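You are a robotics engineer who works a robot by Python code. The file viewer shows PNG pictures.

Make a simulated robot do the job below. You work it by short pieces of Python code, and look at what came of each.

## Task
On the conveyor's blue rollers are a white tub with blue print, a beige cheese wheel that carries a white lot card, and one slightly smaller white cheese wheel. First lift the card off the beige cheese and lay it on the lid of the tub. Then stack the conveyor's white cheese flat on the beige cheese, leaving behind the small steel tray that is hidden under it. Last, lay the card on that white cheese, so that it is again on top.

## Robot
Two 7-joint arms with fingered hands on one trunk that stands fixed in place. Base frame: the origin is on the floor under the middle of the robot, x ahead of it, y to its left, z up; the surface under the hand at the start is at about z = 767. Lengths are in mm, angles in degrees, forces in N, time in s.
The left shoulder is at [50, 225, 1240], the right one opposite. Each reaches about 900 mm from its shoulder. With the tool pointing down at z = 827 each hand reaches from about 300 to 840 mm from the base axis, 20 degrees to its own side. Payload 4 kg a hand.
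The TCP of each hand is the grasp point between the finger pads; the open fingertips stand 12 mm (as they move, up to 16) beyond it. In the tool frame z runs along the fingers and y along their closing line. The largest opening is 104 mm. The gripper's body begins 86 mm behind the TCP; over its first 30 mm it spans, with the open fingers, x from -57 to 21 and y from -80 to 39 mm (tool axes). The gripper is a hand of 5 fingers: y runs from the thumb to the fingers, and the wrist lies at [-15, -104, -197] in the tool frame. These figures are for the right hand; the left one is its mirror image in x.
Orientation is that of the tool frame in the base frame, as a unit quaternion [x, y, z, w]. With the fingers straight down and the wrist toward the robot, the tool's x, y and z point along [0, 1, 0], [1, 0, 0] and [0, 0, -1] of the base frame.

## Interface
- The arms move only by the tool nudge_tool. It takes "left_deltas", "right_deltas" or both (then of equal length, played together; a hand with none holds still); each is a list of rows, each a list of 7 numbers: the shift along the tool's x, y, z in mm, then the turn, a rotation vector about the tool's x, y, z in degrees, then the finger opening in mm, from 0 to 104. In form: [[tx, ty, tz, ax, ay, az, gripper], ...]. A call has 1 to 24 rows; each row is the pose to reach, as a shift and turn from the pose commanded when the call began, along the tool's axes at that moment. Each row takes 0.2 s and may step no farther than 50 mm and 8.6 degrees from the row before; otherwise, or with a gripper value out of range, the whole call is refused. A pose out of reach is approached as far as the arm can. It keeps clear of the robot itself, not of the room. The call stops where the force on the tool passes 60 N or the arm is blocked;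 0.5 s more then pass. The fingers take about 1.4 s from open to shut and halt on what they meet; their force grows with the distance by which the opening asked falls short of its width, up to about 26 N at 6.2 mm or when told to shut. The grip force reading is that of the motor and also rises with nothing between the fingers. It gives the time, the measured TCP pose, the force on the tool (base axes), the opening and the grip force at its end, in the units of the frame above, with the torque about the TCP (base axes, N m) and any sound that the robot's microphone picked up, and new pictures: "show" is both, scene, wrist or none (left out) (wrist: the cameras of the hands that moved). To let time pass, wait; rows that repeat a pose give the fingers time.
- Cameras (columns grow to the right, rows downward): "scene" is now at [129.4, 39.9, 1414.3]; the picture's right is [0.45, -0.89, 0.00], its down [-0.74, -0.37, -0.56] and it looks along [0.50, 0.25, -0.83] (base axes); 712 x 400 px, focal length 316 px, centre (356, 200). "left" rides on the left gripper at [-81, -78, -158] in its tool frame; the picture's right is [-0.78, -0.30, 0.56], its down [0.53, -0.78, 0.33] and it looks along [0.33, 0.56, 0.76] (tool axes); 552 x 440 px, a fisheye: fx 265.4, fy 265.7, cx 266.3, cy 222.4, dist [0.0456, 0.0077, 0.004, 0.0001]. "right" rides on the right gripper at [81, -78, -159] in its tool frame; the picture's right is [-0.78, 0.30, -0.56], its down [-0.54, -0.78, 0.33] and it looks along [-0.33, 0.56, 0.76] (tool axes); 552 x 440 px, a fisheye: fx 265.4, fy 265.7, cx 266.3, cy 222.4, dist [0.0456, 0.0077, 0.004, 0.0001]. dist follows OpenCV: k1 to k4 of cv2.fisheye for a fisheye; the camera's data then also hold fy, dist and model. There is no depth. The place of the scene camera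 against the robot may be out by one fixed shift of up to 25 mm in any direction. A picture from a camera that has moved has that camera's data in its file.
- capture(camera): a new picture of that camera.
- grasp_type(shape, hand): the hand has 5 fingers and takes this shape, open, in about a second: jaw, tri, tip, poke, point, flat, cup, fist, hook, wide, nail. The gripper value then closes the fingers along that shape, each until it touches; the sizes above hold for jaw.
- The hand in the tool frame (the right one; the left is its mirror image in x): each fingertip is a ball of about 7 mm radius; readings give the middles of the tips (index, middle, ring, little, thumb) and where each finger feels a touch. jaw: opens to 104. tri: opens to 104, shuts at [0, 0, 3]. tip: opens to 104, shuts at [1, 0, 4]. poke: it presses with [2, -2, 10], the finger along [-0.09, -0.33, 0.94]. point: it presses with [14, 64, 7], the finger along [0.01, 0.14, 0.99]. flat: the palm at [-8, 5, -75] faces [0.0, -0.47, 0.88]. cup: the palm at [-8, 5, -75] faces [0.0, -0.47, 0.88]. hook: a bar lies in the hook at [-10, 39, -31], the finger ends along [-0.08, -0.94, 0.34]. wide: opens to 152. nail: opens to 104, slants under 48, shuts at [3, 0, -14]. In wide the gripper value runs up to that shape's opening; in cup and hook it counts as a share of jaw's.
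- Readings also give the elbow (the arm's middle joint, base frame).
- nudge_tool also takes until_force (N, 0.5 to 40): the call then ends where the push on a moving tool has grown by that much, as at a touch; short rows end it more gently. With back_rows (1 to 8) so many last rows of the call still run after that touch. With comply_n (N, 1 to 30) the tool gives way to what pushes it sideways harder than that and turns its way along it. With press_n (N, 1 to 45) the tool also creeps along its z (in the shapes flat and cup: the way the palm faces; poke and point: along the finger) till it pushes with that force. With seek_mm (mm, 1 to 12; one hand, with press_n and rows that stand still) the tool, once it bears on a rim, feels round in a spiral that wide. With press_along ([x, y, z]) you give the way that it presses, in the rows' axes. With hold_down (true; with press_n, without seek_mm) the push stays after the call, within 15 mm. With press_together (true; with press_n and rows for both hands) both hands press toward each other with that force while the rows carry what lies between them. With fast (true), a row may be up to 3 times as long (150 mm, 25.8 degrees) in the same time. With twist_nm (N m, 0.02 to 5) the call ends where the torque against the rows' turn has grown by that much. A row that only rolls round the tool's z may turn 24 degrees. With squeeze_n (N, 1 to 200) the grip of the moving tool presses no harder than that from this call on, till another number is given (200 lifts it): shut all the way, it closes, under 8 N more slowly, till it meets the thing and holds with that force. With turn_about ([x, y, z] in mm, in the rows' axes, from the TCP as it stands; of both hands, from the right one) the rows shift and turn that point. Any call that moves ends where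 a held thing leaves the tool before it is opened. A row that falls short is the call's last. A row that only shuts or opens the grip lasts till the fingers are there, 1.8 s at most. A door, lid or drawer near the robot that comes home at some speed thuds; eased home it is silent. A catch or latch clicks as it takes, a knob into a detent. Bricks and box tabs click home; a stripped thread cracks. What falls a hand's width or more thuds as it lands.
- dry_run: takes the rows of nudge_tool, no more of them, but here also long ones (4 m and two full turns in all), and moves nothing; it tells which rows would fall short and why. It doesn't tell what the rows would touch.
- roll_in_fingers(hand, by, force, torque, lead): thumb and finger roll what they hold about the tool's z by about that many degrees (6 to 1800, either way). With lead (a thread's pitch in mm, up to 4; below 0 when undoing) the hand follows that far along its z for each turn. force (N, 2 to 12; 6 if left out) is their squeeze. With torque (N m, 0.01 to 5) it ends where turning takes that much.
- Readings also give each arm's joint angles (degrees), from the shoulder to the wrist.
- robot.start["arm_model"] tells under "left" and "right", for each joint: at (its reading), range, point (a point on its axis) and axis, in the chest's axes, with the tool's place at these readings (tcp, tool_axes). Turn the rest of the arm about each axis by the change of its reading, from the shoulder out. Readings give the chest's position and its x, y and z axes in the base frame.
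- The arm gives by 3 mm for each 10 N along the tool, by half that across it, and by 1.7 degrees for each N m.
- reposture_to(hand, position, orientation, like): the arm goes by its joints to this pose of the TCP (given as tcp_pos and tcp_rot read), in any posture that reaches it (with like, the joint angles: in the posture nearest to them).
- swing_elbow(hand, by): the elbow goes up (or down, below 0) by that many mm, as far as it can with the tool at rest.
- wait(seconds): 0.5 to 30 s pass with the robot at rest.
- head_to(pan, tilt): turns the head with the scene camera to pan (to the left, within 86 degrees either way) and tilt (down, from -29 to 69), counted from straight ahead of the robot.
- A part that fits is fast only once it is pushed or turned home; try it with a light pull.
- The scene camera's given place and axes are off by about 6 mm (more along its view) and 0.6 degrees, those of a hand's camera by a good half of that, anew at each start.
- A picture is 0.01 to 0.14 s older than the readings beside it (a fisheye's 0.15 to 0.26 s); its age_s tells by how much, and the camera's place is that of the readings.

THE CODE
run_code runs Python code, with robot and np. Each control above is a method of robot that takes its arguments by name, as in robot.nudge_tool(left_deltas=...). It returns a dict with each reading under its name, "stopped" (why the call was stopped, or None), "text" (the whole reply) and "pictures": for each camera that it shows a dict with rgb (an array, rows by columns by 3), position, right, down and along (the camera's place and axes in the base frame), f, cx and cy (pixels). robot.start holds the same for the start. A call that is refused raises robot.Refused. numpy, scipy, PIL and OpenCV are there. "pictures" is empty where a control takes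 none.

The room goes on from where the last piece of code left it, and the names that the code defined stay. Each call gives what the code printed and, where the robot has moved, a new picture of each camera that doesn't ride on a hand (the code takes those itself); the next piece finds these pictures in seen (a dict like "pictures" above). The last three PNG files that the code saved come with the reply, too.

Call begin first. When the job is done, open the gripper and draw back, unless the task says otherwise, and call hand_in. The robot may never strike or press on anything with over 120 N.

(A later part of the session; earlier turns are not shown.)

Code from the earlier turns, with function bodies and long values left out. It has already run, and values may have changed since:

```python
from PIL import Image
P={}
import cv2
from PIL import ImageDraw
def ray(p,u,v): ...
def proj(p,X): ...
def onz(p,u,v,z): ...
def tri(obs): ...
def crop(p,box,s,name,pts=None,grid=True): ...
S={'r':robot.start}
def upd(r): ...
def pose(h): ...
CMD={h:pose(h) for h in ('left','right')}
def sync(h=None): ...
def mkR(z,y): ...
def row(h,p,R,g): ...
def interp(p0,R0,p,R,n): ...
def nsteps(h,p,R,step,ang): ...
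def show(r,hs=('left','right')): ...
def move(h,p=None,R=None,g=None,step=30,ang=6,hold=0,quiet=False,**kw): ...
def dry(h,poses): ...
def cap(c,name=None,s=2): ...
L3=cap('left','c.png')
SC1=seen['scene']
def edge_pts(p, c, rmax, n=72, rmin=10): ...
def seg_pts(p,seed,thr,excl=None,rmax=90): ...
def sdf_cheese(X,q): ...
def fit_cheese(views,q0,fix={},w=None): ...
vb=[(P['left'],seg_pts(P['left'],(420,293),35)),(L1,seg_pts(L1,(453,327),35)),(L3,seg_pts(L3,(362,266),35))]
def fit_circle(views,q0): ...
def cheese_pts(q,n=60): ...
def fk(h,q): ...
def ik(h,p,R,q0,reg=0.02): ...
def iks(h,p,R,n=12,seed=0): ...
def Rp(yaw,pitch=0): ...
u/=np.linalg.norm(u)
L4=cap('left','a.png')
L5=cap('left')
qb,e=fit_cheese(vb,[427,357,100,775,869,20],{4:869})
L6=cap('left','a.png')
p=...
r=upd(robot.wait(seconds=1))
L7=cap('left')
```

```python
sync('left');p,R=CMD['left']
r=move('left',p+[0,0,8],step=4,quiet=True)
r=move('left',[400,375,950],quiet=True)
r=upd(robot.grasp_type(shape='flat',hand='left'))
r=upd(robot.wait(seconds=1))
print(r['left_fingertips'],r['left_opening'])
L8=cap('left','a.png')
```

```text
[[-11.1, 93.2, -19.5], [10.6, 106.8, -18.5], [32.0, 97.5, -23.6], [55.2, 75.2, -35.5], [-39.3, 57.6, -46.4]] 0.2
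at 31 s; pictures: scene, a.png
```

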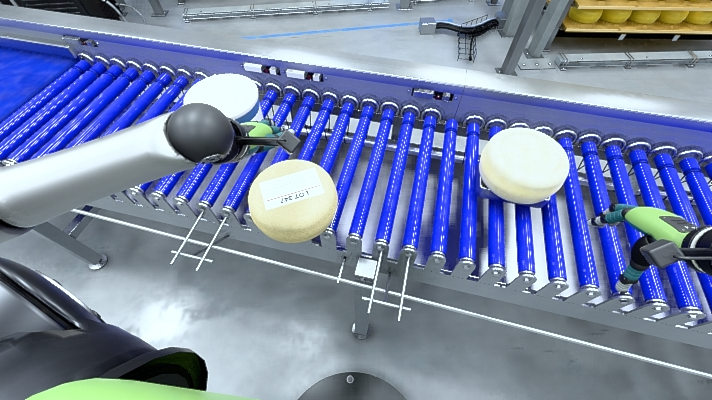

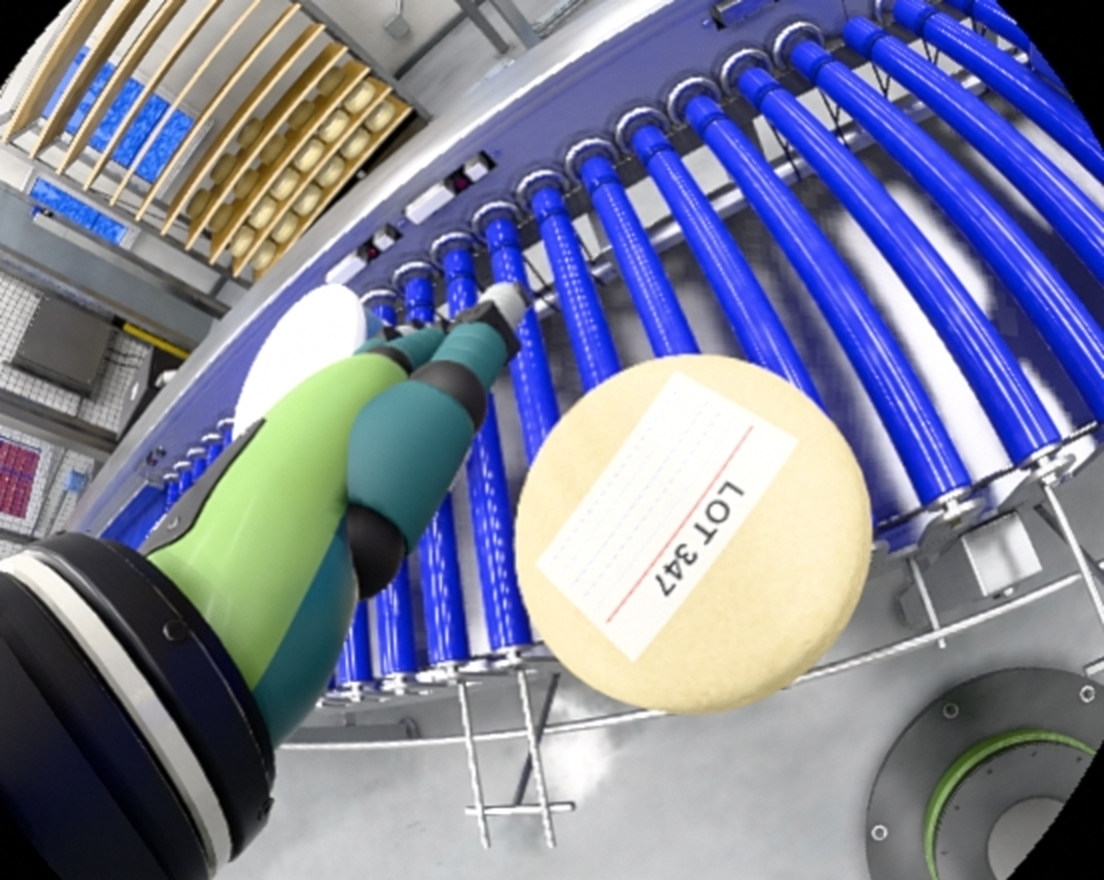

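```python
def card_from(p,pts,z,s=2):
    X=np.array([onz(p,a/s-.5,b/s-.5,z) for a,b in pts]); print(X, np.linalg.norm(X-np.roll(X,1,0),axis=1), X.mean(0)); return X
X=card_from(L8,[(537,564),(678,372),(798,438),(632,662)],869)
cc=X.mean(0); u=(X[0]+X[3]-X[1]-X[2]);u/=np.linalg.norm(u);print(u)
e8=np.array([(515,540),(530,470),(590,392),(690,354),(770,372),(840,435),(870,520),(862,590),(820,660),(760,700),(700,713),(620,700),(560,660),(525,600)])/2-.5
print(fit_cheese([(L8,e8)]+vb,[427,357,100,775,869,20],{4:869,3:772}))
print(fit_cheese([(L8,e8)],[427,357,100,775,869,20],{4:869,3:772,5:28}))
Rd=mkR([0,0,-1],-u)
padoff=np.array([0,100,-11.])
tg=cc-6*u+[0,0,35]-Rd.apply(padoff)
print(tg, dry('left',[(np.array([tg[0],tg[1],950]),Rd),(tg,Rd),(tg+60*u-[0,0,35],Rd)])['text'])
r=move('left',[tg[0],tg[1],950],Rd,quiet=True)
r=move('left',tg,step=15)
L9=cap('left','a.png')
```

```text
[[409.53 427.51 869.  ]
 [501.46 341.25 869.  ]
 [451.8  286.85 869.  ]
 [357.94 373.34 869.  ]] [ 74.81 126.06  73.66 127.63] [430.18 357.24 869.  ]
[-0.73  0.68  0.  ]
(array([427.16, 357.24,  99.87, 771.96, 869.04,  43.56]), np.float64(1.1107419665466196))
(array([427.91, 358.07,  97.44, 772.  , 869.01,  28.  ]), np.float64(0.8500311362112996))
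[361.34 421.25 893.  ] every row is in reach
left fingertips at the last pose, as now bent (base frame): [[380.0, 391.0, 875.0], [404.0, 399.0, 874.0], [413.0, 419.0, 879.0], [412.0, 451.0, 891.0], [334.0, 395.0, 902.0]]
t 34.8 stopped: None
left pos [362.9, 422.0, 890.3] y [ 0.73 -0.68  0.  ] z [-0. -0. -1.] F [-0.5, 1.0, 0.0] M [-0.04, -0.03, 0.01] open 0.2 gf 0.0 q [-43.4, 66.4, 30.2, 114.3, 91.3, -53.0, -40.7] elb [-26.8, 549.3, 1132.1]
at 35 s; pictures: scene, a.png
```

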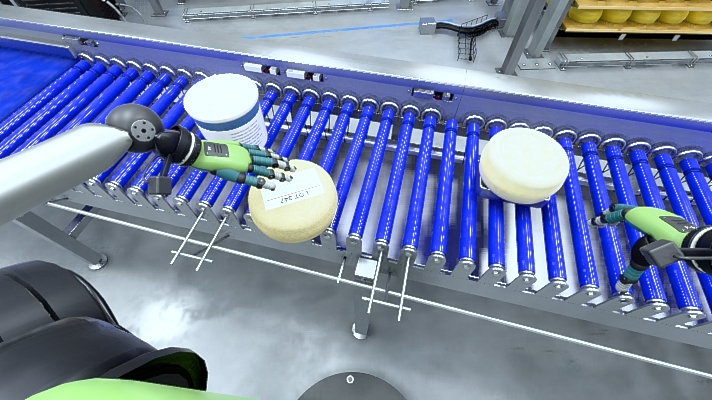

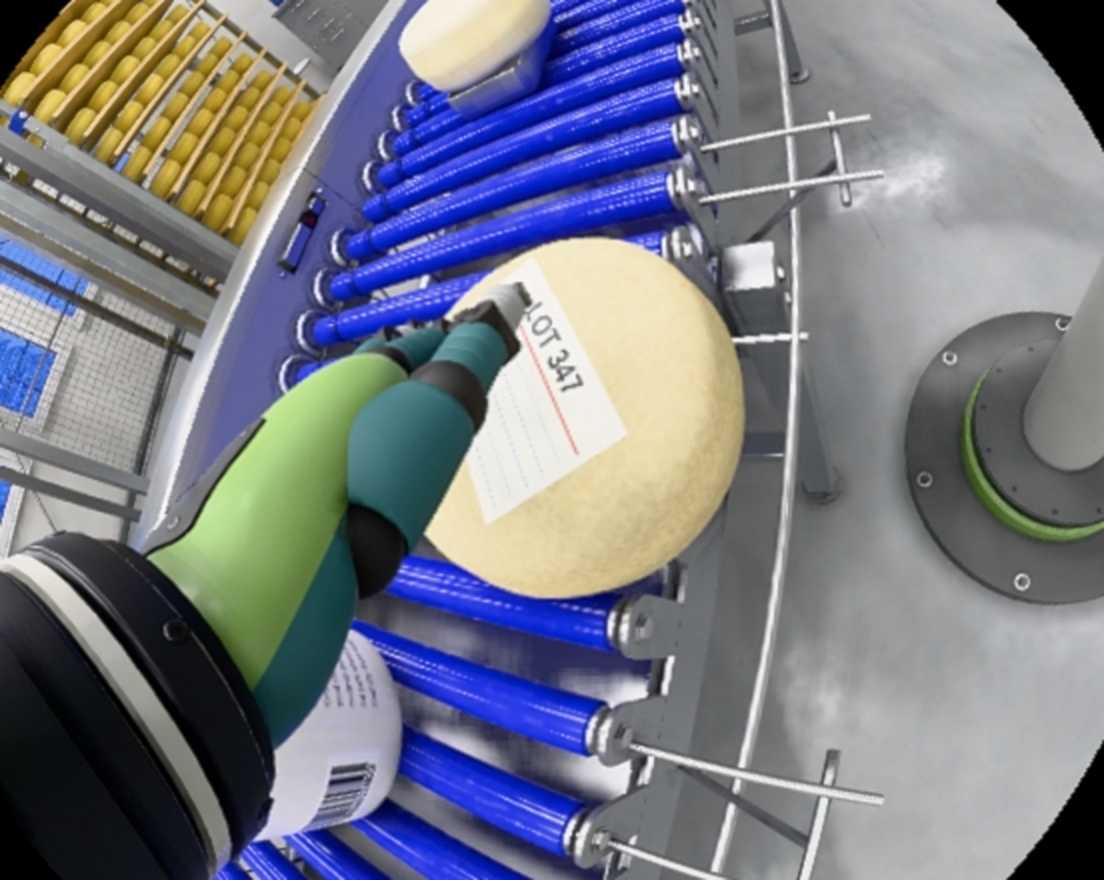

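```python
X9=card_from(L9,[(488,523),(532,258),(627,433)],869)
p,R=CMD['left']
r=move('left',p+[0,0,-18],step=8,quiet=True)
p,R=CMD['left']
r=move('left',p+[0,0,-24],step=1.5,until_force=2)
r=upd(robot.wait(seconds=0.5));print(r['left_mean force'],r.get('left_touch'))
sync('left');p,R=CMD['left']
if r.get('left_touch'):
    r=move('left',p,hold=3,press_n=3,press_along=[0,0,1])
    sync('left');p,R=CMD['left']
    r=move('left',p+20*u,step=2.5,press_n=3,press_along=[0,0,1])
L10=cap('left','a.png')
```

```text
[[406.83 424.35 869.  ]
 [449.28 284.89 869.  ]
 [356.23 370.25 869.  ]] [ 74.08 145.78 126.27] [404.11 359.83 869.  ]
!! stopped in row 14 (left hand): the force on the tool changed by as much as was asked; the commanded pose now lies on the row's line, as far along as the tool got err 4.315221015229603
t 39.1 stopped: stopped in row 14 (left hand): the force on the tool changed by as much as was asked; the commanded pose now lies on the row's line, as far along as the tool got
left pos [362.7, 422.5, 854.9] y [ 0.73 -0.68  0.  ] z [ 0. -0. -1.] F [-0.3, 0.5, 1.4] M [-0.07, -0.09, 0.0] open 0.2 gf 0.0 q [-41.1, 67.0, 22.4, 111.2, 91.2, -47.6, -43.7] elb [-21.4, 547.6, 1130.3]
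left_touch [None, [10.8, 106.7, -13.9], None, None, None]
[0.08, -0.1, 1.12] [None, [11.2, 105.5, -13.7], None, None, None]
t 40.7 stopped: None
left pos [363.1, 421.5, 854.2] y [ 0.73 -0.68  0.  ] z [ 0. -0. -1.] F [1.4, -1.0, 2.2] M [-0.11, -0.18, -0.02] open 0.2 gf 0.0 q [-41.0, 66.9, 22.3, 111.1, 91.3, -47.5, -43.9] elb [-21.8, 553.3, 1127.4]
left_touch [None, [10.9, 107.0, -14.6], None, None, None]
t 42.8 stopped: None
left pos [348.3, 435.1, 853.9] y [ 0.73 -0.68  0.01] z [ 0.01 -0.01 -1.  ] F [-0.5, -0.3, 3.1] M [-0.22, -0.27, -0.03] open 0.2 gf 0.0 q [-44.3, 63.6, 27.1, 110.7, 92.5, -50.0, -48.0] elb [-39.7, 543.0, 1123.0]
left_touch [None, [10.8, 106.9, -14.9], None, None, None]
at 43 s; pictures: scene, a.png
```

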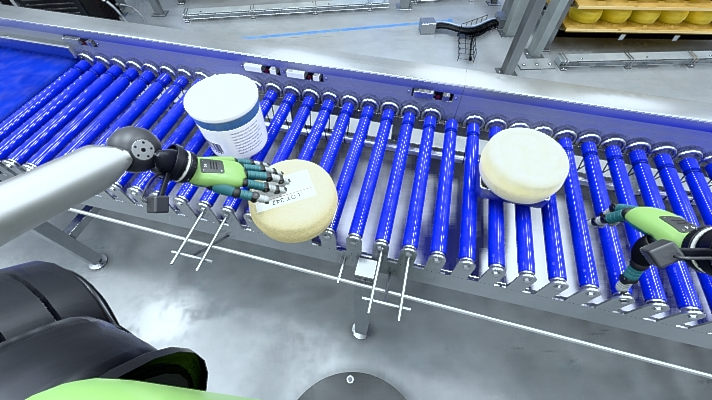

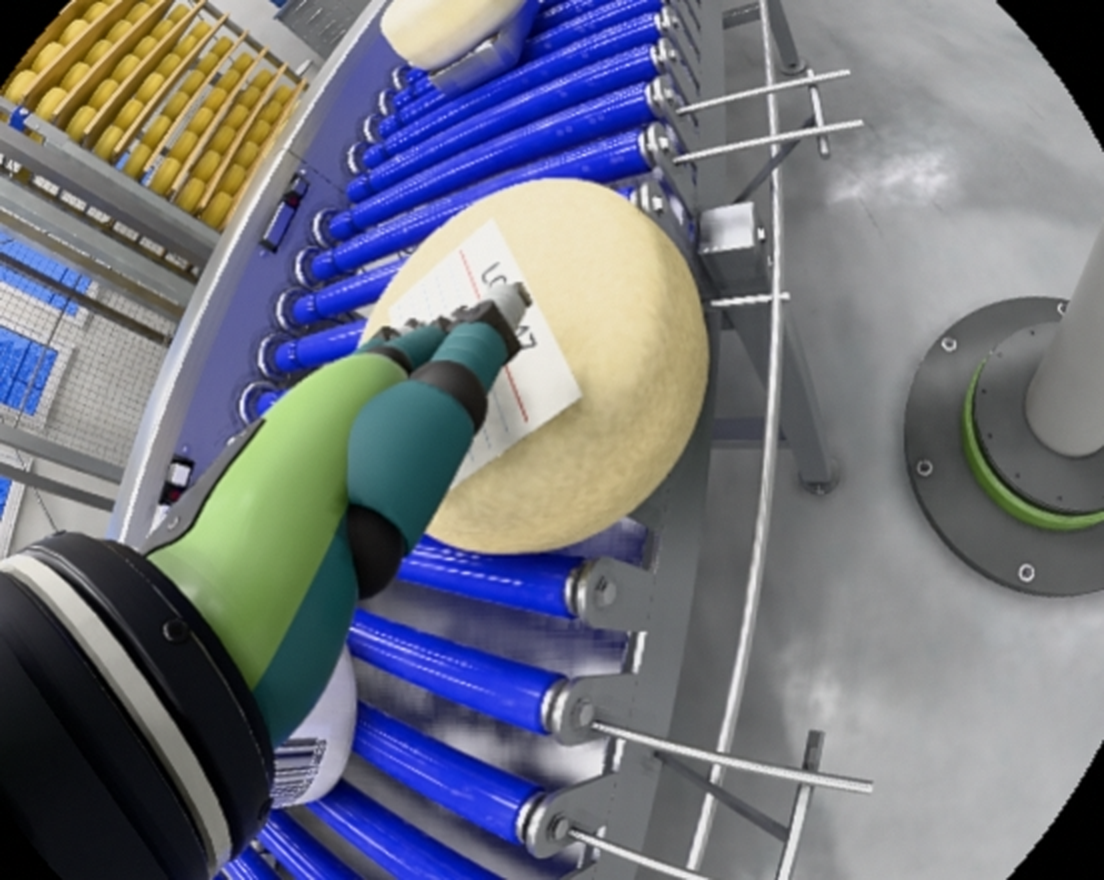

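```python
X10=card_from(L10,[(495,219),(583,398)],869)
e9=np.array([(427,532),(470,575),(550,597),(630,583),(700,525),(738,450),(743,390),(715,310),(660,257),(590,238),(530,250),(480,280)])/2-.5
e10=np.array([(427,535),(500,553),(570,545),(640,500),(690,430),(708,360),(695,280),(650,218),(600,186),(550,179),(490,195),(430,238),(385,292)])/2-.5
qb,e=fit_cheese([(L8,e8),(L9,e9),(L10,e10)]+vb,[427,357,100,775,869,30],{4:869});print(qb,e)
BC=np.array([qb[0],qb[1],869])
print((X10-BC)@u,(X10-BC)@np.cross([0,0,1],u))
sync('left');p,R=CMD['left']
r=move('left',p+28*u,step=2.5,press_n=3,press_along=[0,0,1])
L11=cap('left','a.png')
```

```text
[[435.11 298.25 869.  ]
 [343.11 384.2  869.  ]] [125.9 125.9] [389.11 341.23 869.  ]
[427.04 356.95  99.19 779.09 869.25  40.66] 1.1360393269887155
[-45.88  80.03] [37.49 37.2 ]
t 45.6 stopped: None
left pos [328.2, 454.9, 854.1] y [ 0.73 -0.68  0.01] z [ 0.01 -0.01 -1.  ] F [0.6, -0.2, 3.4] M [-0.2, -0.26, 0.01] open 96.1 gf 0.1 q [-48.0, 59.7, 33.0, 110.1, 94.0, -53.7, -52.8] elb [-61.3, 536.2, 1115.6]
left_touch [None, [10.9, 106.3, -14.8], None, None, None]
at 46 s; pictures: scene, a.png
```

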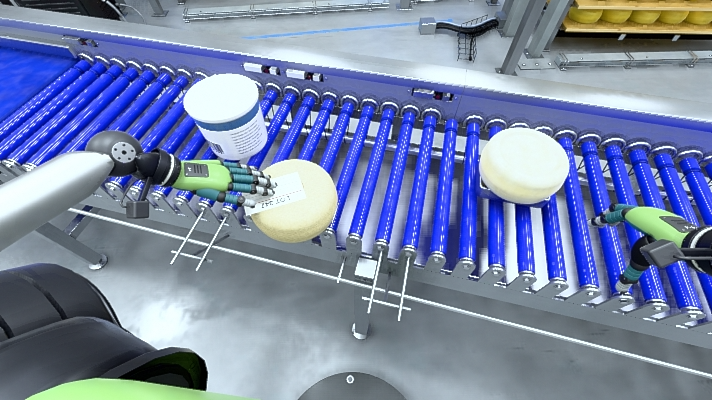

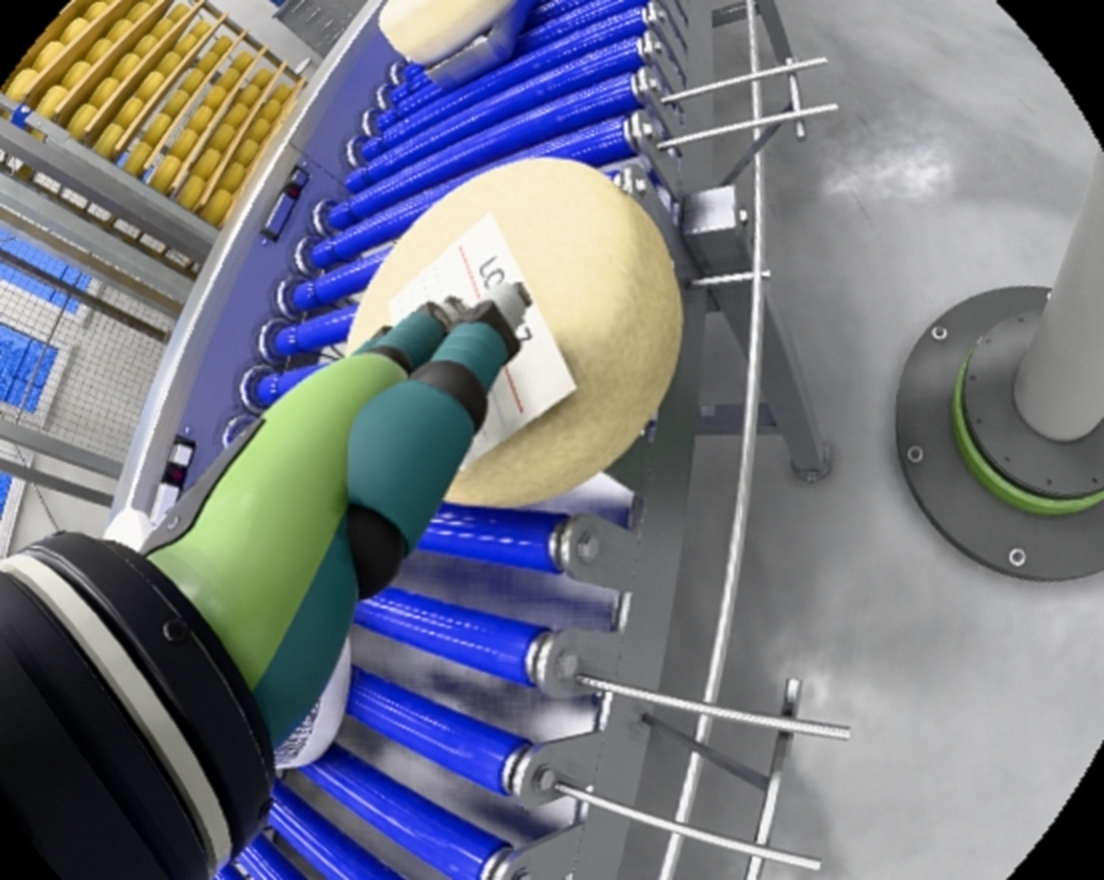

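```python
print(S['r']['text'][:600])
X11=card_from(L11,[(491,212),(578,389)],869)
print((X11-BC)@u,(X11-BC)@np.cross([0,0,1],u))
crop(L11,(160,60,360,270),4,'a.png')
crop(seen['scene'],(215,145,350,255),7,'b.png')
```

```text
t: 45.6
left_tcp_pos: [328.2, 454.9, 854.1]
left_tcp_rot: [0.917, 0.399, 0.002, 0.004]
left_wrist_force: [0.6, -0.2, 3.4]
left_moment: [-0.2, -0.26, 0.01]
left_opening: 96.1
left_grasp_force: 0.1
left_shape: flat
left_fingertips: [[-11.6, 95.7, -26.2], [10.9, 106.6, -20.2], [32.0, 97.5, -23.6], [55.2, 75.2, -35.5], [-39.3, 57.6, -46.4]]
left_touch: [-, [10.9, 106.3, -14.8], -, -, -]
left_joint angles: [-48.0, 59.7, 33.0, 110.1, 94.0, -53.7, -52.8]
left_elbow: [-61.3, 536.2, 1115.6]
right_tcp_pos: [519.5, -231.7, 931.4]
right_tcp_rot: [0.557, 0.831, 0.0, 0.0]
right_wrist_force: [-0.4, 0.3, -0.4
[[420.63 312.38 869.  ]
 [326.15 401.04 869.  ]] [129.57 129.57] [373.39 356.71 869.  ]
[-25.65 103.92] [37.01 36.41]
at 46 s; pictures: a.png, b.png
```

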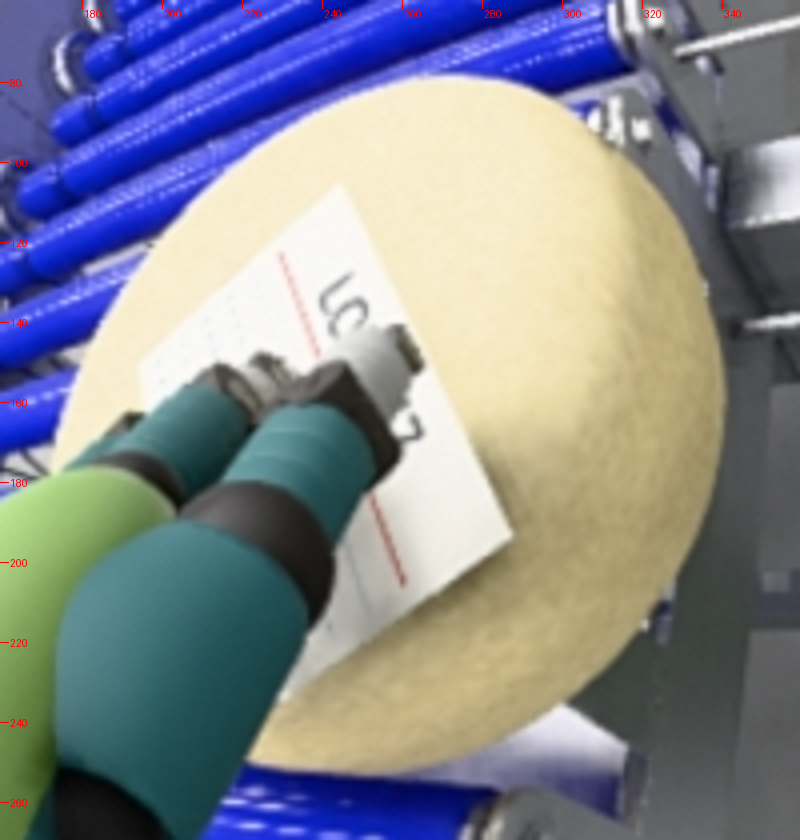

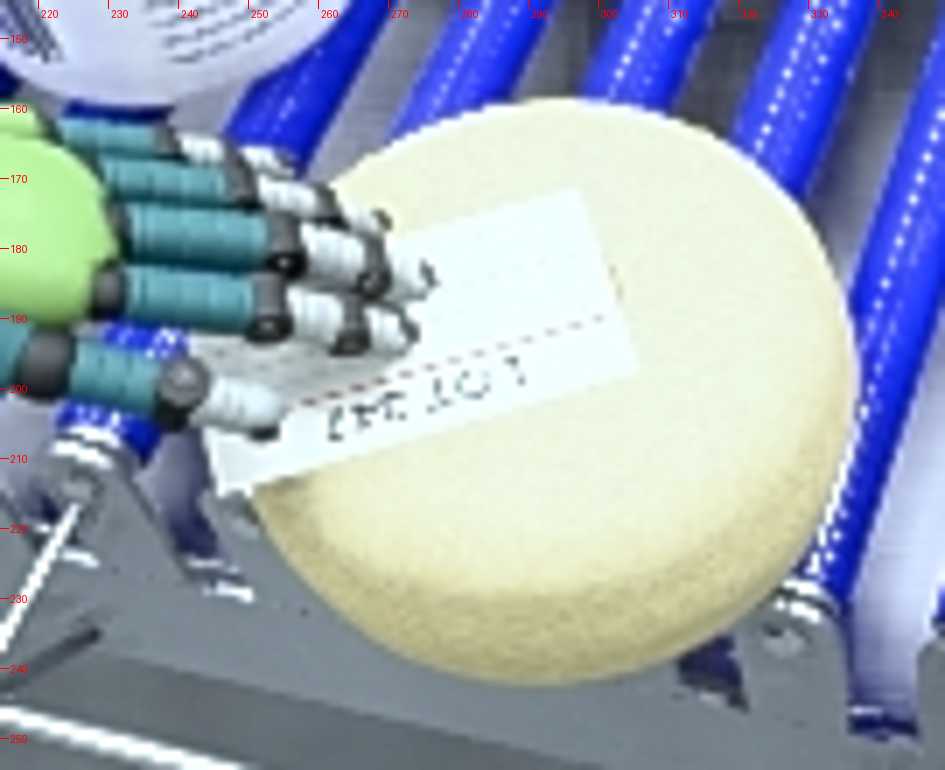

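```python
Rv=mkR([-0.17,0.98,0],[0.98,0.17,0])
print(Rv.as_matrix())
pv=np.array([285,200,850.])
for o in iks('right',pv,Rv)[:5]: print(o)
print(dry('right',[(np.array([430,-100,950.]),CMD['right'][1]),(np.array([330,100,930.]),Rv),(pv,Rv)])['text'])
```

```text
[[ 0.    0.99 -0.17]
 [ 0.    0.17  0.99]
 [ 1.    0.    0.  ]]
(41.0, array([  8.,  18., -72.,  96.,  55.,  12.,  49.]), array([ 104., -315.,  906.]))
(39.0, array([  3.,  16., -66.,  96.,  28.,   8.,  72.]), array([  78., -306.,  900.]))
(38.0, array([  1.,  15., -63.,  96.,   6.,   7.,  92.]), array([  64., -299.,  898.]))
(35.0, array([   7.,   18.,  -71.,   96., -129.,  -11., -127.]), array([  99., -314.,  904.]))
(32.0, array([   7.,   18.,  -70.,   96., -132.,  -10., -125.]), array([  95., -312.,  904.]))
every row is in reach
right fingertips at the last pose, as now bent (base frame): [[341.0, 213.0, 857.0], [341.0, 214.0, 840.0], [342.0, 210.0, 823.0], [343.0, 191.0, 808.0], [225.0, 192.0, 851.0]]
at 46 s; pictures: scene
```

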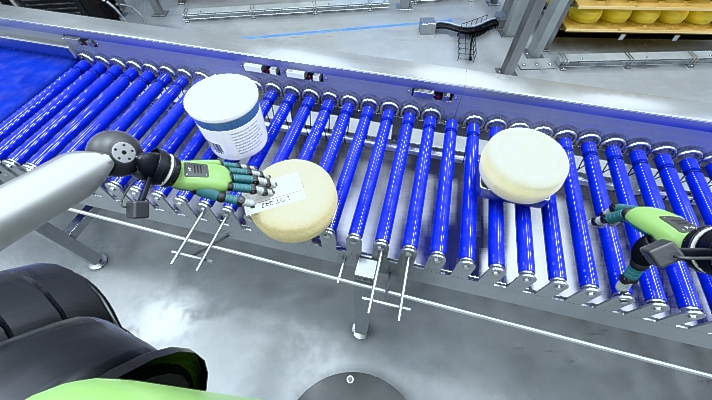

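```python
r=move('right',[430,-120,980],quiet=True)
r=move('right',[340,100,950],Rv)
r=move('right',[290,200,860],Rv,step=20)
R4=cap('right','a.png')
print(R4['position'])
```

```text
t 50.9 stopped: None
right pos [339.6, 98.6, 951.3] y [ 0.99  0.17 -0.  ] z [-0.17  0.99  0.01] F [0.4, -0.2, 0.2] M [-0.01, -0.02, 0.0] open 103.5 gf 0.1 q [8.2, 32.5, -57.4, 116.6, 56.5, -2.7, 57.7] elb [104.3, -397.6, 942.0]
left_touch [None, [9.5, 106.3, -15.1], None, None, None]
t 53.1 stopped: None
right pos [289.6, 200.4, 861.0] y [0.99 0.17 0.  ] z [-0.17  0.99  0.  ] F [0.7, -0.8, -0.9] M [0.01, 0.01, 0.02] open 103.5 gf 0.2 q [6.3, 17.5, -68.9, 97.3, 50.1, 8.5, 52.5] elb [95.3, -311.9, 902.6]
left_touch [None, [10.6, 105.7, -14.1], None, None, None]
[239.3  30.4 942.6]
at 53 s; pictures: scene, a.png
```

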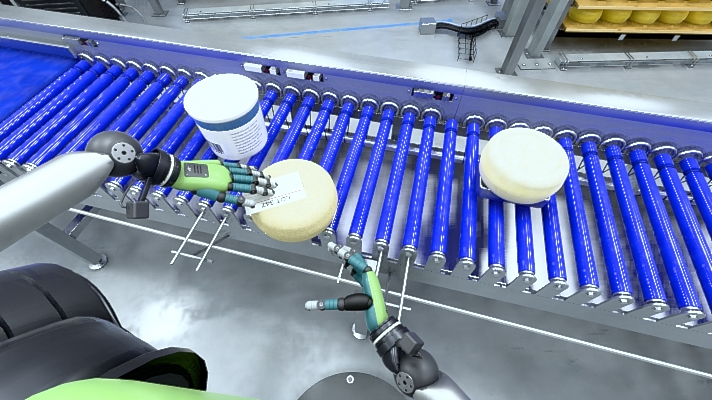

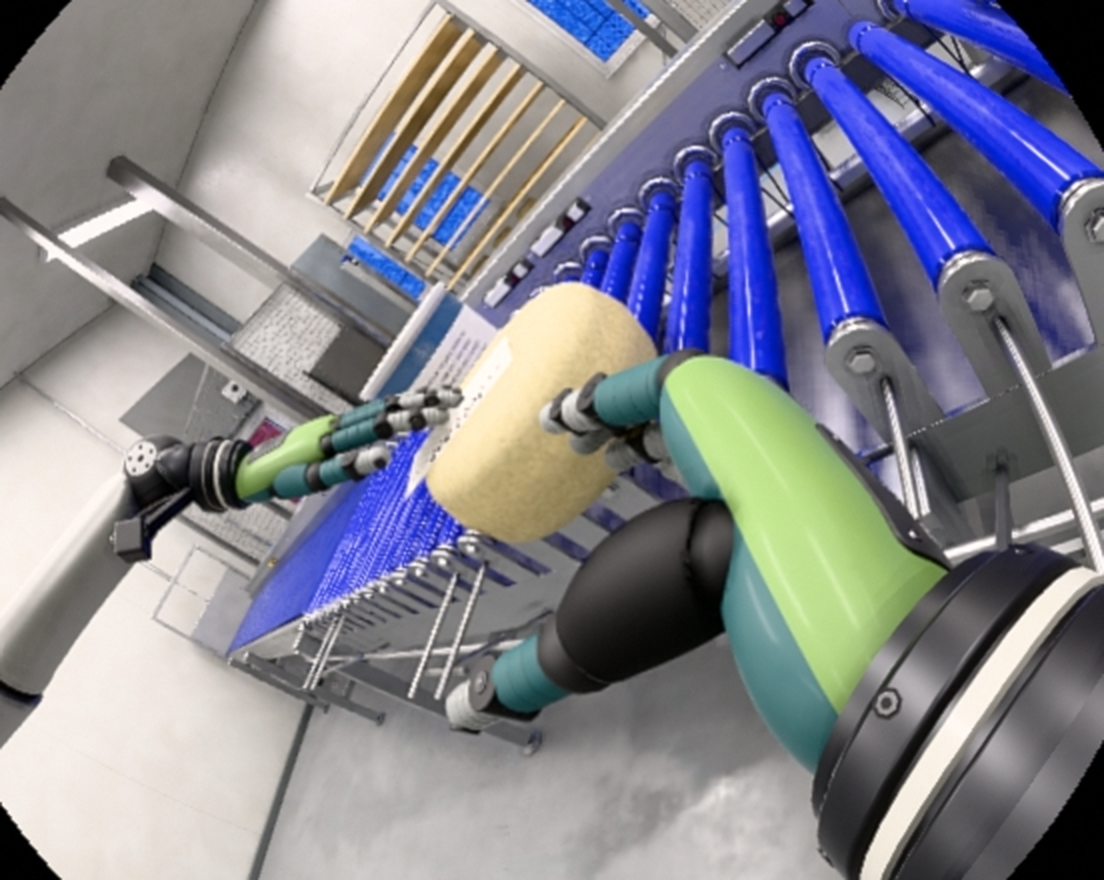

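```python
def virt(p,target,half,name=None,W=900,H=600,pts=None,up=(0,0,1)):
    o=np.array(p['position'],float);a=np.array(target,float)-o;d=np.linalg.norm(a);a/=d
    rt=np.cross(a,up);rt/=np.linalg.norm(rt);dn=np.cross(a,rt);f=W/2*d/half
    v=dict(position=o,right=rt,down=dn,along=a,f=f,cx=W/2,cy=H/2)
    yy,xx=np.mgrid[:H,:W]
    D=a+((xx-W/2)/f)[...,None]*rt+((yy-H/2)/f)[...,None]*dn
    uv=proj(p,o+D.reshape(-1,3)*100).reshape(H,W,2).astype(np.float32)
    v['rgb']=cv2.remap(p['rgb'],uv[...,0],uv[...,1],cv2.INTER_CUBIC)
    if name:
        im=Image.fromarray(v['rgb']);dr=ImageDraw.Draw(im)
        if pts is not None:
            for x,y in proj(v,pts): dr.ellipse([x-1.5,y-1.5,x+1.5,y+1.5],fill=(255,0,0))
        im.save(name)
    return v
r=move('right',[262,262,835],mkR([-0.05,1,0],[1,0.05,0]),step=15)
R5=cap('right')
V5=virt(R5,[400,380,860],140,'a.png',1100,700)
print(R5['position'])
```

```text
t 54.7 stopped: None
right pos [261.6, 261.5, 837.9] y [1.   0.05 0.01] z [-0.05  1.   -0.  ] F [0.2, -0.5, 0.0] M [0.01, 0.02, 0.01] open 103.5 gf 0.1 q [-4.6, 4.5, -64.6, 87.7, 45.3, 12.4, 42.8] elb [29.9, -231.6, 890.6]
left_touch [None, [11.1, 106.0, -14.9], None, None, None]
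[190.3  99.8 919.2]
at 55 s; pictures: scene, a.png
```

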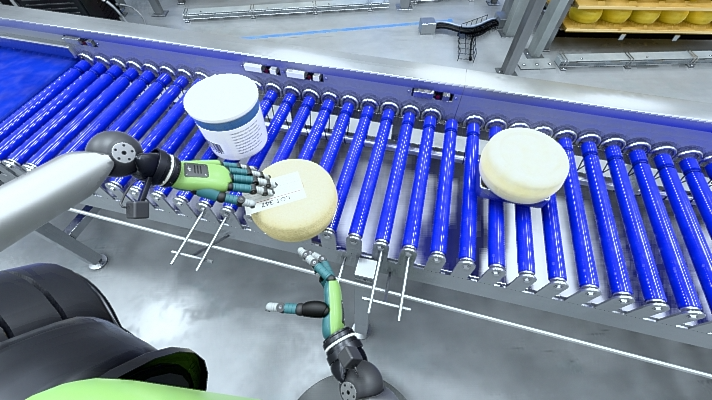

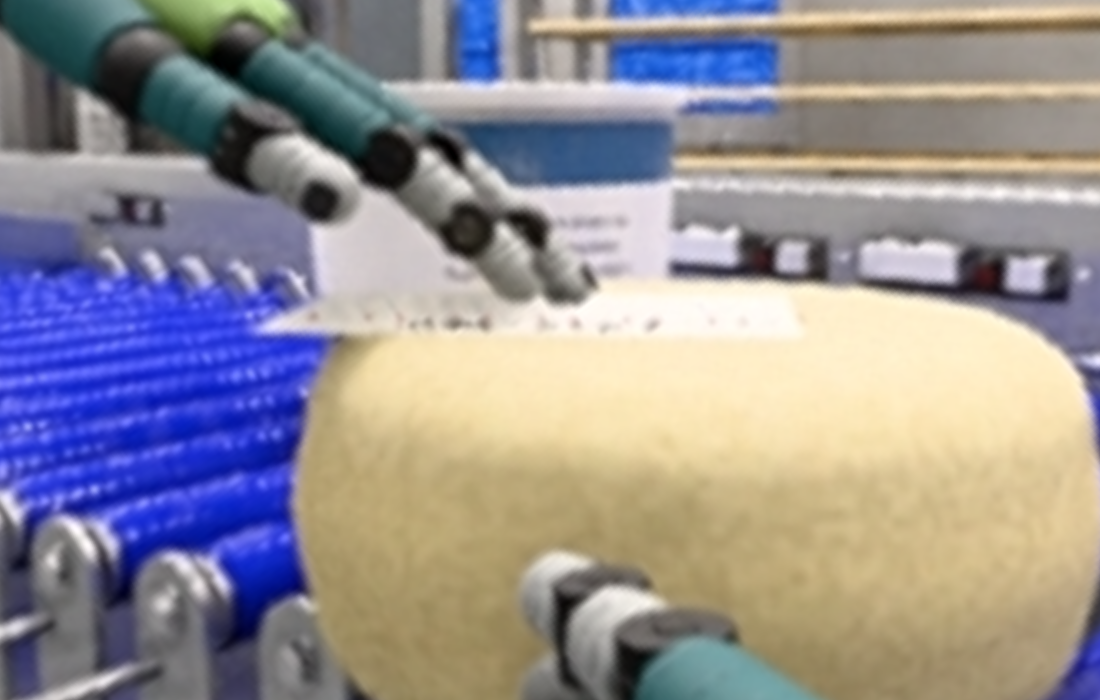

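```python
sync('left');p,R=CMD['left']
r=move('left',p+15*u,step=1.5,press_n=3,press_along=[0,0,1])
R6=cap('right');V6=virt(R6,[400,380,860],140,'a.png',1100,500)
L12=cap('left','b.png')
```

```text
t 57.1 stopped: None
left pos [317.2, 465.2, 853.0] y [ 0.73 -0.68  0.01] z [ 0.01 -0.01 -1.  ] F [0.7, -0.4, 2.8] M [-0.22, -0.27, 0.01] open 96.1 gf 0.0 q [-49.5, 57.6, 35.7, 109.6, 94.9, -55.5, -55.5] elb [-73.2, 528.3, 1112.0]
left_touch [None, [11.0, 106.6, -13.7], None, None, None]
at 57 s; pictures: scene, a.png, b.png
```

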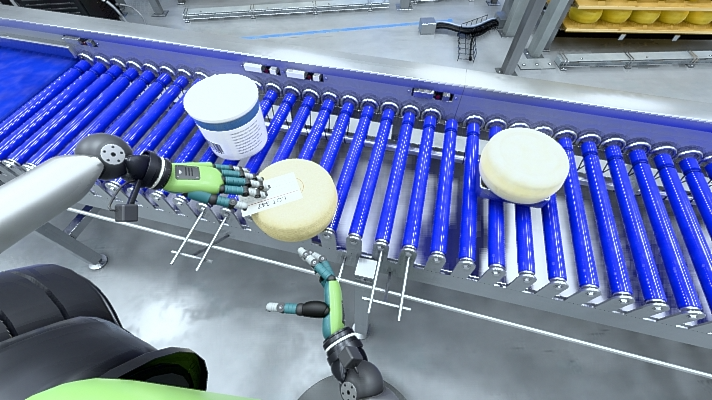

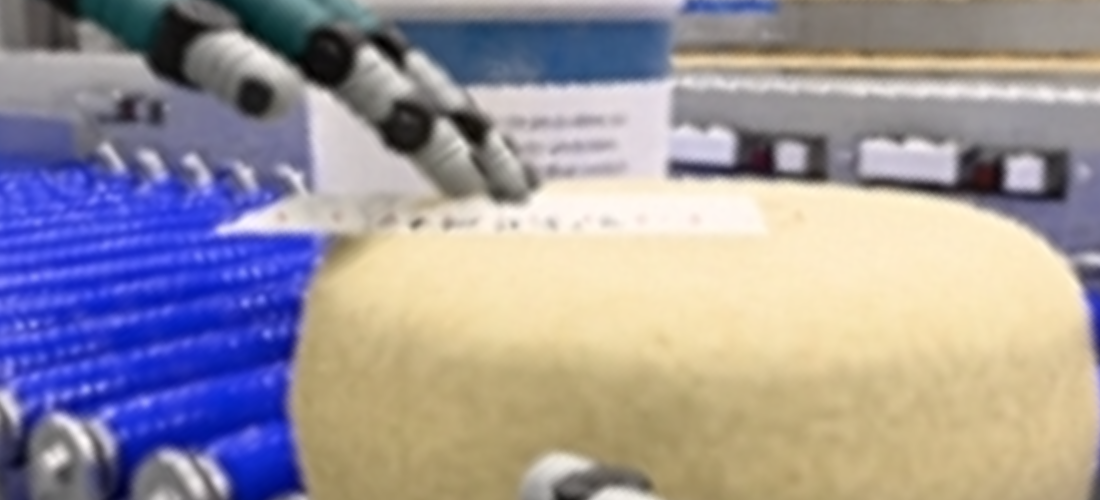

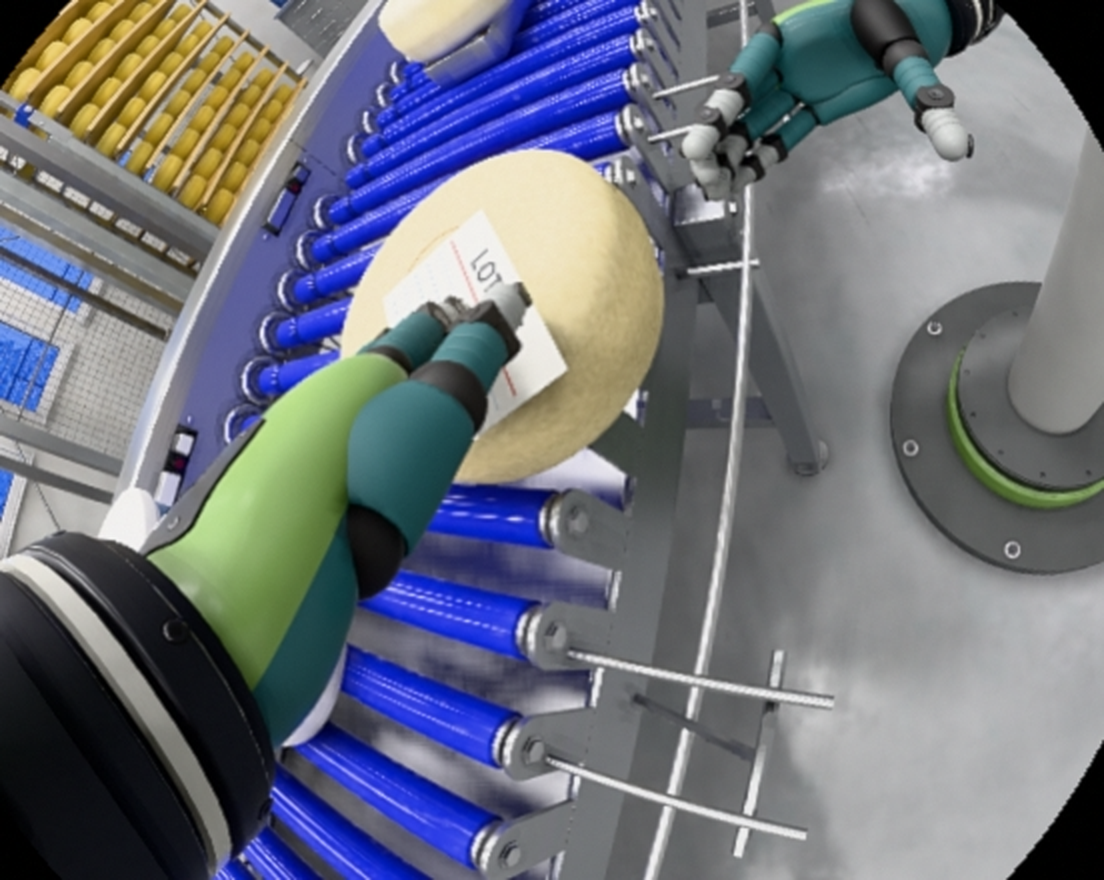

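```python
X12=card_from(L12,[(483,210),(568,369),(383,298)],869)
print((X12-BC)@u,(X12-BC)@np.cross([0,0,1],u))
sync('left');p,R=CMD['left']
r=move('left',p+[0,0,5],step=1,quiet=True)
r=move('left',p+[0,0,70]+40*u,step=15)
R7=cap('right');V7=virt(R7,[400,380,860],140,'a.png',1100,500)
L13=cap('left','b.png')
SC2=cap('scene');crop(SC2,(215,145,350,255),7,'c.png')
```

```text
[[414.66 321.06 869.  ]
 [320.32 404.57 869.  ]
 [466.9  375.73 869.  ]] [ 75.61 125.99 149.38] [400.63 367.12 869.  ]
[-15.37 110.58 -16.4 ] [ 34.71  37.8  -40.89]
t 60.4 stopped: None
left pos [288.8, 492.9, 923.2] y [ 0.73 -0.68  0.  ] z [ 0. -0. -1.] F [-0.3, -0.3, 0.4] M [-0.02, 0.03, 0.02] open 0.0 gf 0.1 q [-47.3, 49.9, 51.7, 113.1, 94.6, -74.8, -54.6] elb [-97.8, 502.6, 1085.9]
at 60 s; pictures: scene, a.png, b.png, c.png
```

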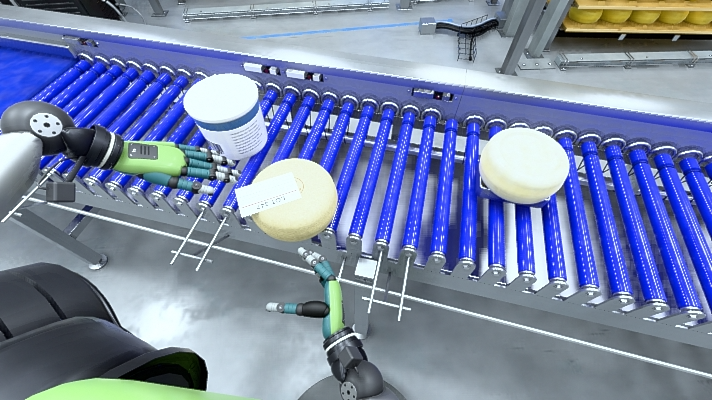

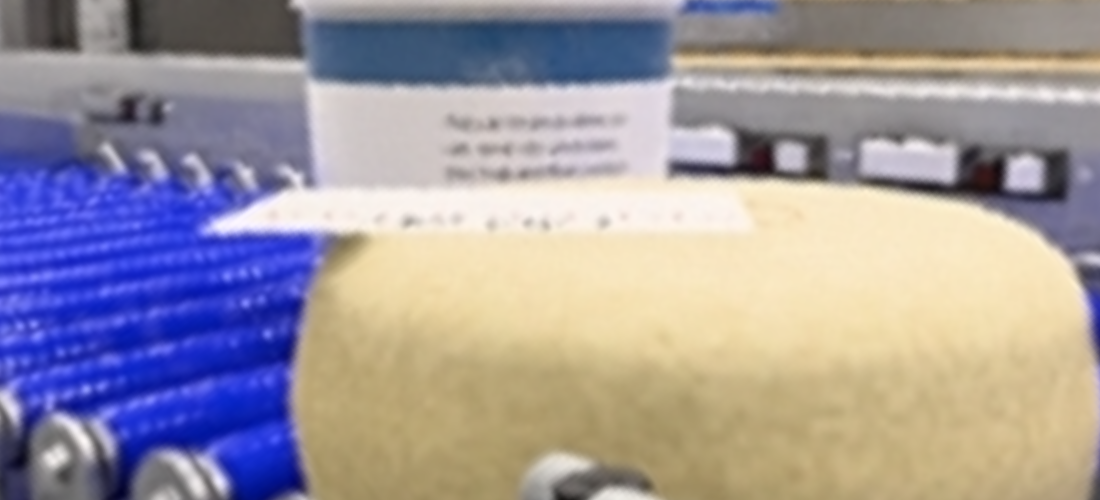

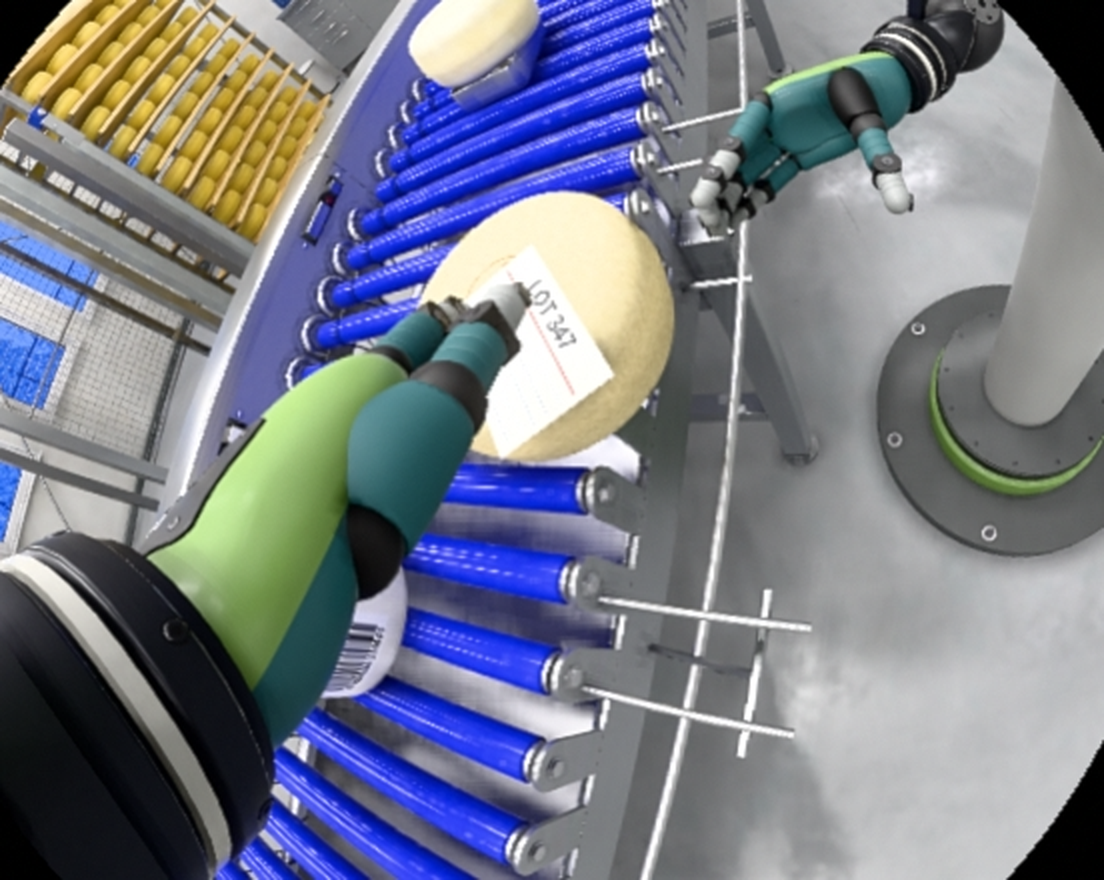

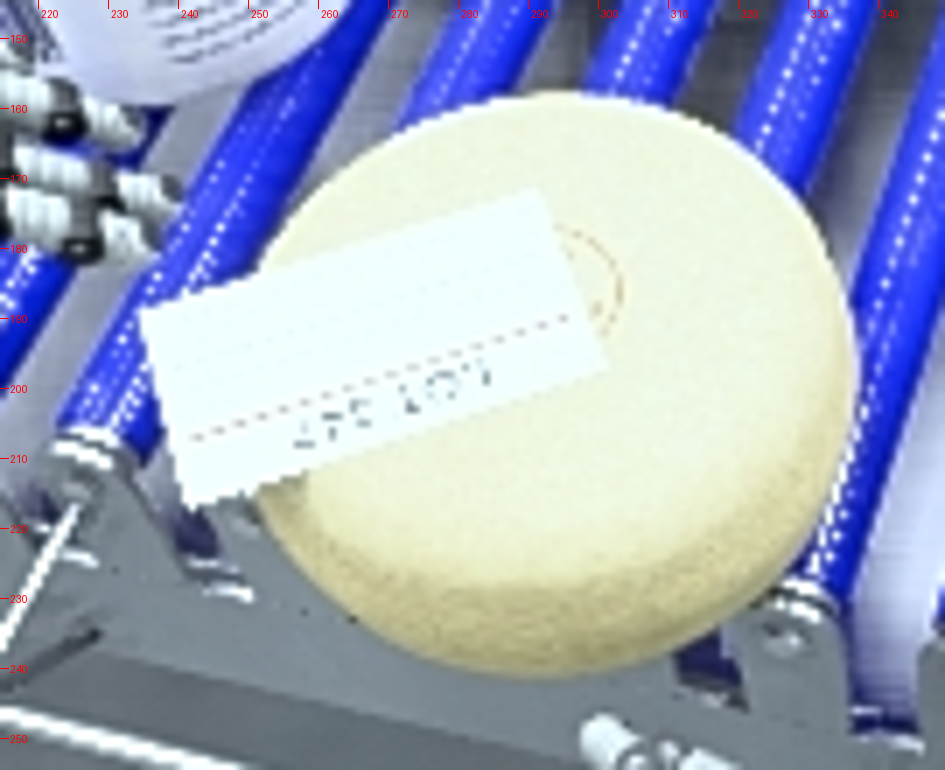

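```python
def bmask(p,seed=(300,220)):
    im=p['rgb'].astype(float); m=(im[...,0]>150)&(im[...,0]+im[...,1]-2*im[...,2]>15)
    return m
for nm,p in [('start',P['scene']),('SC1',SC1),('SC2',SC2)]:
    m=bmask(p)
    col=m[150:250,290:300].mean(1); rowm=m[195:205,300:345].mean(0)
    im=p['rgb'].astype(float)
    print(nm,'top',150+np.argmax(im[150:170,292:298,0].mean(1)>170),'bottom',150+np.where(col>0.5)[0].max(),'right',300+np.where(rowm>0.5)[0].max())
X13=card_from(L13,[(501,458),(530,245),(614,374)],869)
print((X13-BC)@u,(X13-BC)@np.cross([0,0,1],u))
print(tri([(L13,306.5,186.5),(V7,200,235),(SC2,241.2,217.3)]))
print(tri([(L13,250,228.5),(V7,275,193),(SC2,234.3,188.8)]))
print(tri([(L13,264.5,122),(V7,756,232),(SC2,301.6,197)]))
r=upd(robot.wait(seconds=10))
SC3=cap('scene');crop(SC3,(215,145,350,255),7,'c.png')
```

```text
start top 160 bottom 242 right 336
SC1 top 160 bottom 242 right 336
SC2 top 158 bottom 240 right 336
[[370.96 460.94 869.  ]
 [419.99 319.88 869.  ]
 [321.22 403.53 869.  ]] [ 75.96 149.33 129.43] [370.72 394.78 869.  ]
[111.88 -20.07 109.22] [-37.96  31.95  37.95]
(array([319.76, 401.21, 867.62]), [2.9, 4.1, 4.4])
(array([368.35, 459.37, 868.71]), [2.7, 5.4, 5.4])
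(array([417.32, 318.81, 869.27]), [2.5, 4.1, 5.1])
at 70 s; pictures: scene, c.png
```

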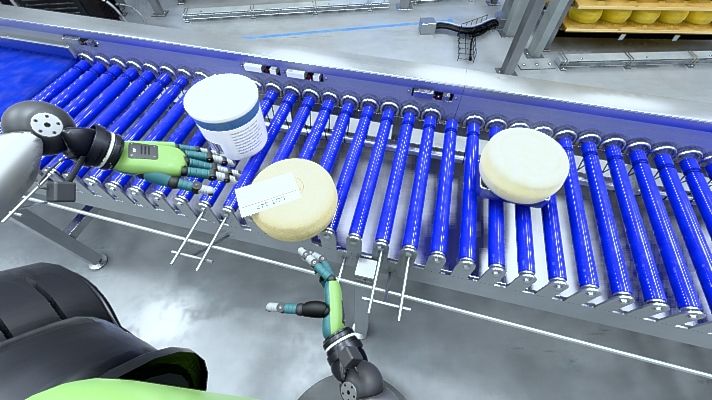

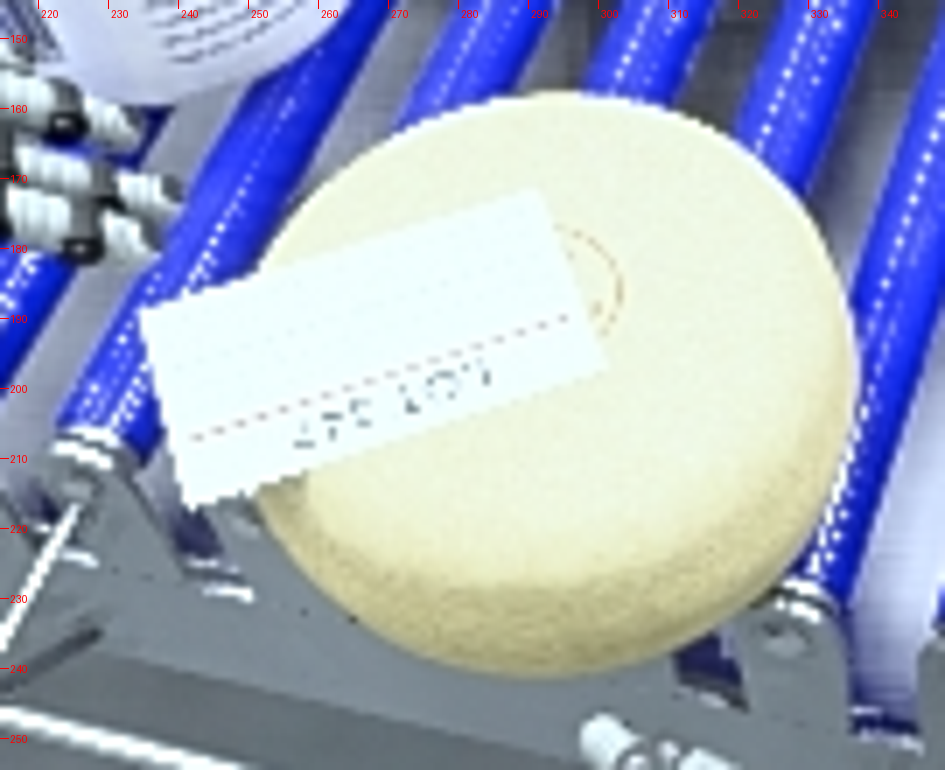

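```python
r=move('left',[285,520,1010])
r=upd(robot.grasp_type(shape='tri',hand='left'))
yaw=np.degrees(np.arctan2(-u[1],-u[0]));print(yaw)
Rpin=Rp(-38)
p1=np.array([290,490,980.])
for o in iks('left',p1,Rpin)[:5]: print(o)
print(dry('left',[(p1,Rpin)])['text'])
q,e=ik('left',p1,Rpin,np.array([-30,30,50,110,83,-85,102.]));print(q,e)
```

```text
t 71.6 stopped: None
left pos [285.4, 517.4, 1011.3] y [ 0.73 -0.68  0.  ] z [ 0.  0. -1.] F [-0.6, -0.6, -0.7] M [0.0, -0.03, -0.01] open 0.0 gf 0.1 q [-46.6, 54.0, 65.3, 112.2, 101.0, -86.6, -50.1] elb [-81.8, 518.7, 1103.2]
-42.91757423552032
(27.0, array([  44.,  120., -100.,  112.,   10.,   38., -133.]), array([ -62.,  538., 1350.]))
(27.0, array([   3.,  120.,  -78.,  112., -135.,  -48.,   19.]), array([  46.,  537., 1399.]))
(22.0, array([ -25.,  125.,  -66.,  112., -118.,  -62.,    7.]), array([ 136.,  522., 1406.]))
(19.0, array([-47.,  32.,  60., 112., -75.,  78., -68.]), array([-152.,  427., 1037.]))
(18.0, array([-48.,  33.,  60., 112., -74.,  77., -68.]), array([-156.,  430., 1044.]))
left hand would fall short: row 1 (row 1: joint 7 at its end (1 is at the shoulder); short by 15.0 mm and 62.0 degrees; another posture of the arm reaches the last pose)
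left fingertips at the last pose, as now bent (base frame): [[298.0, 495.0, 920.0], [288.0, 480.0, 919.0], [237.0, 499.0, 987.0], [223.0, 495.0, 988.0], [300.0, 493.0, 1032.0]]
[-34.58  26.51  63.17 112.25  96.38 -91.08 114.73] 0.002358855186947778
at 73 s; pictures: scene
```

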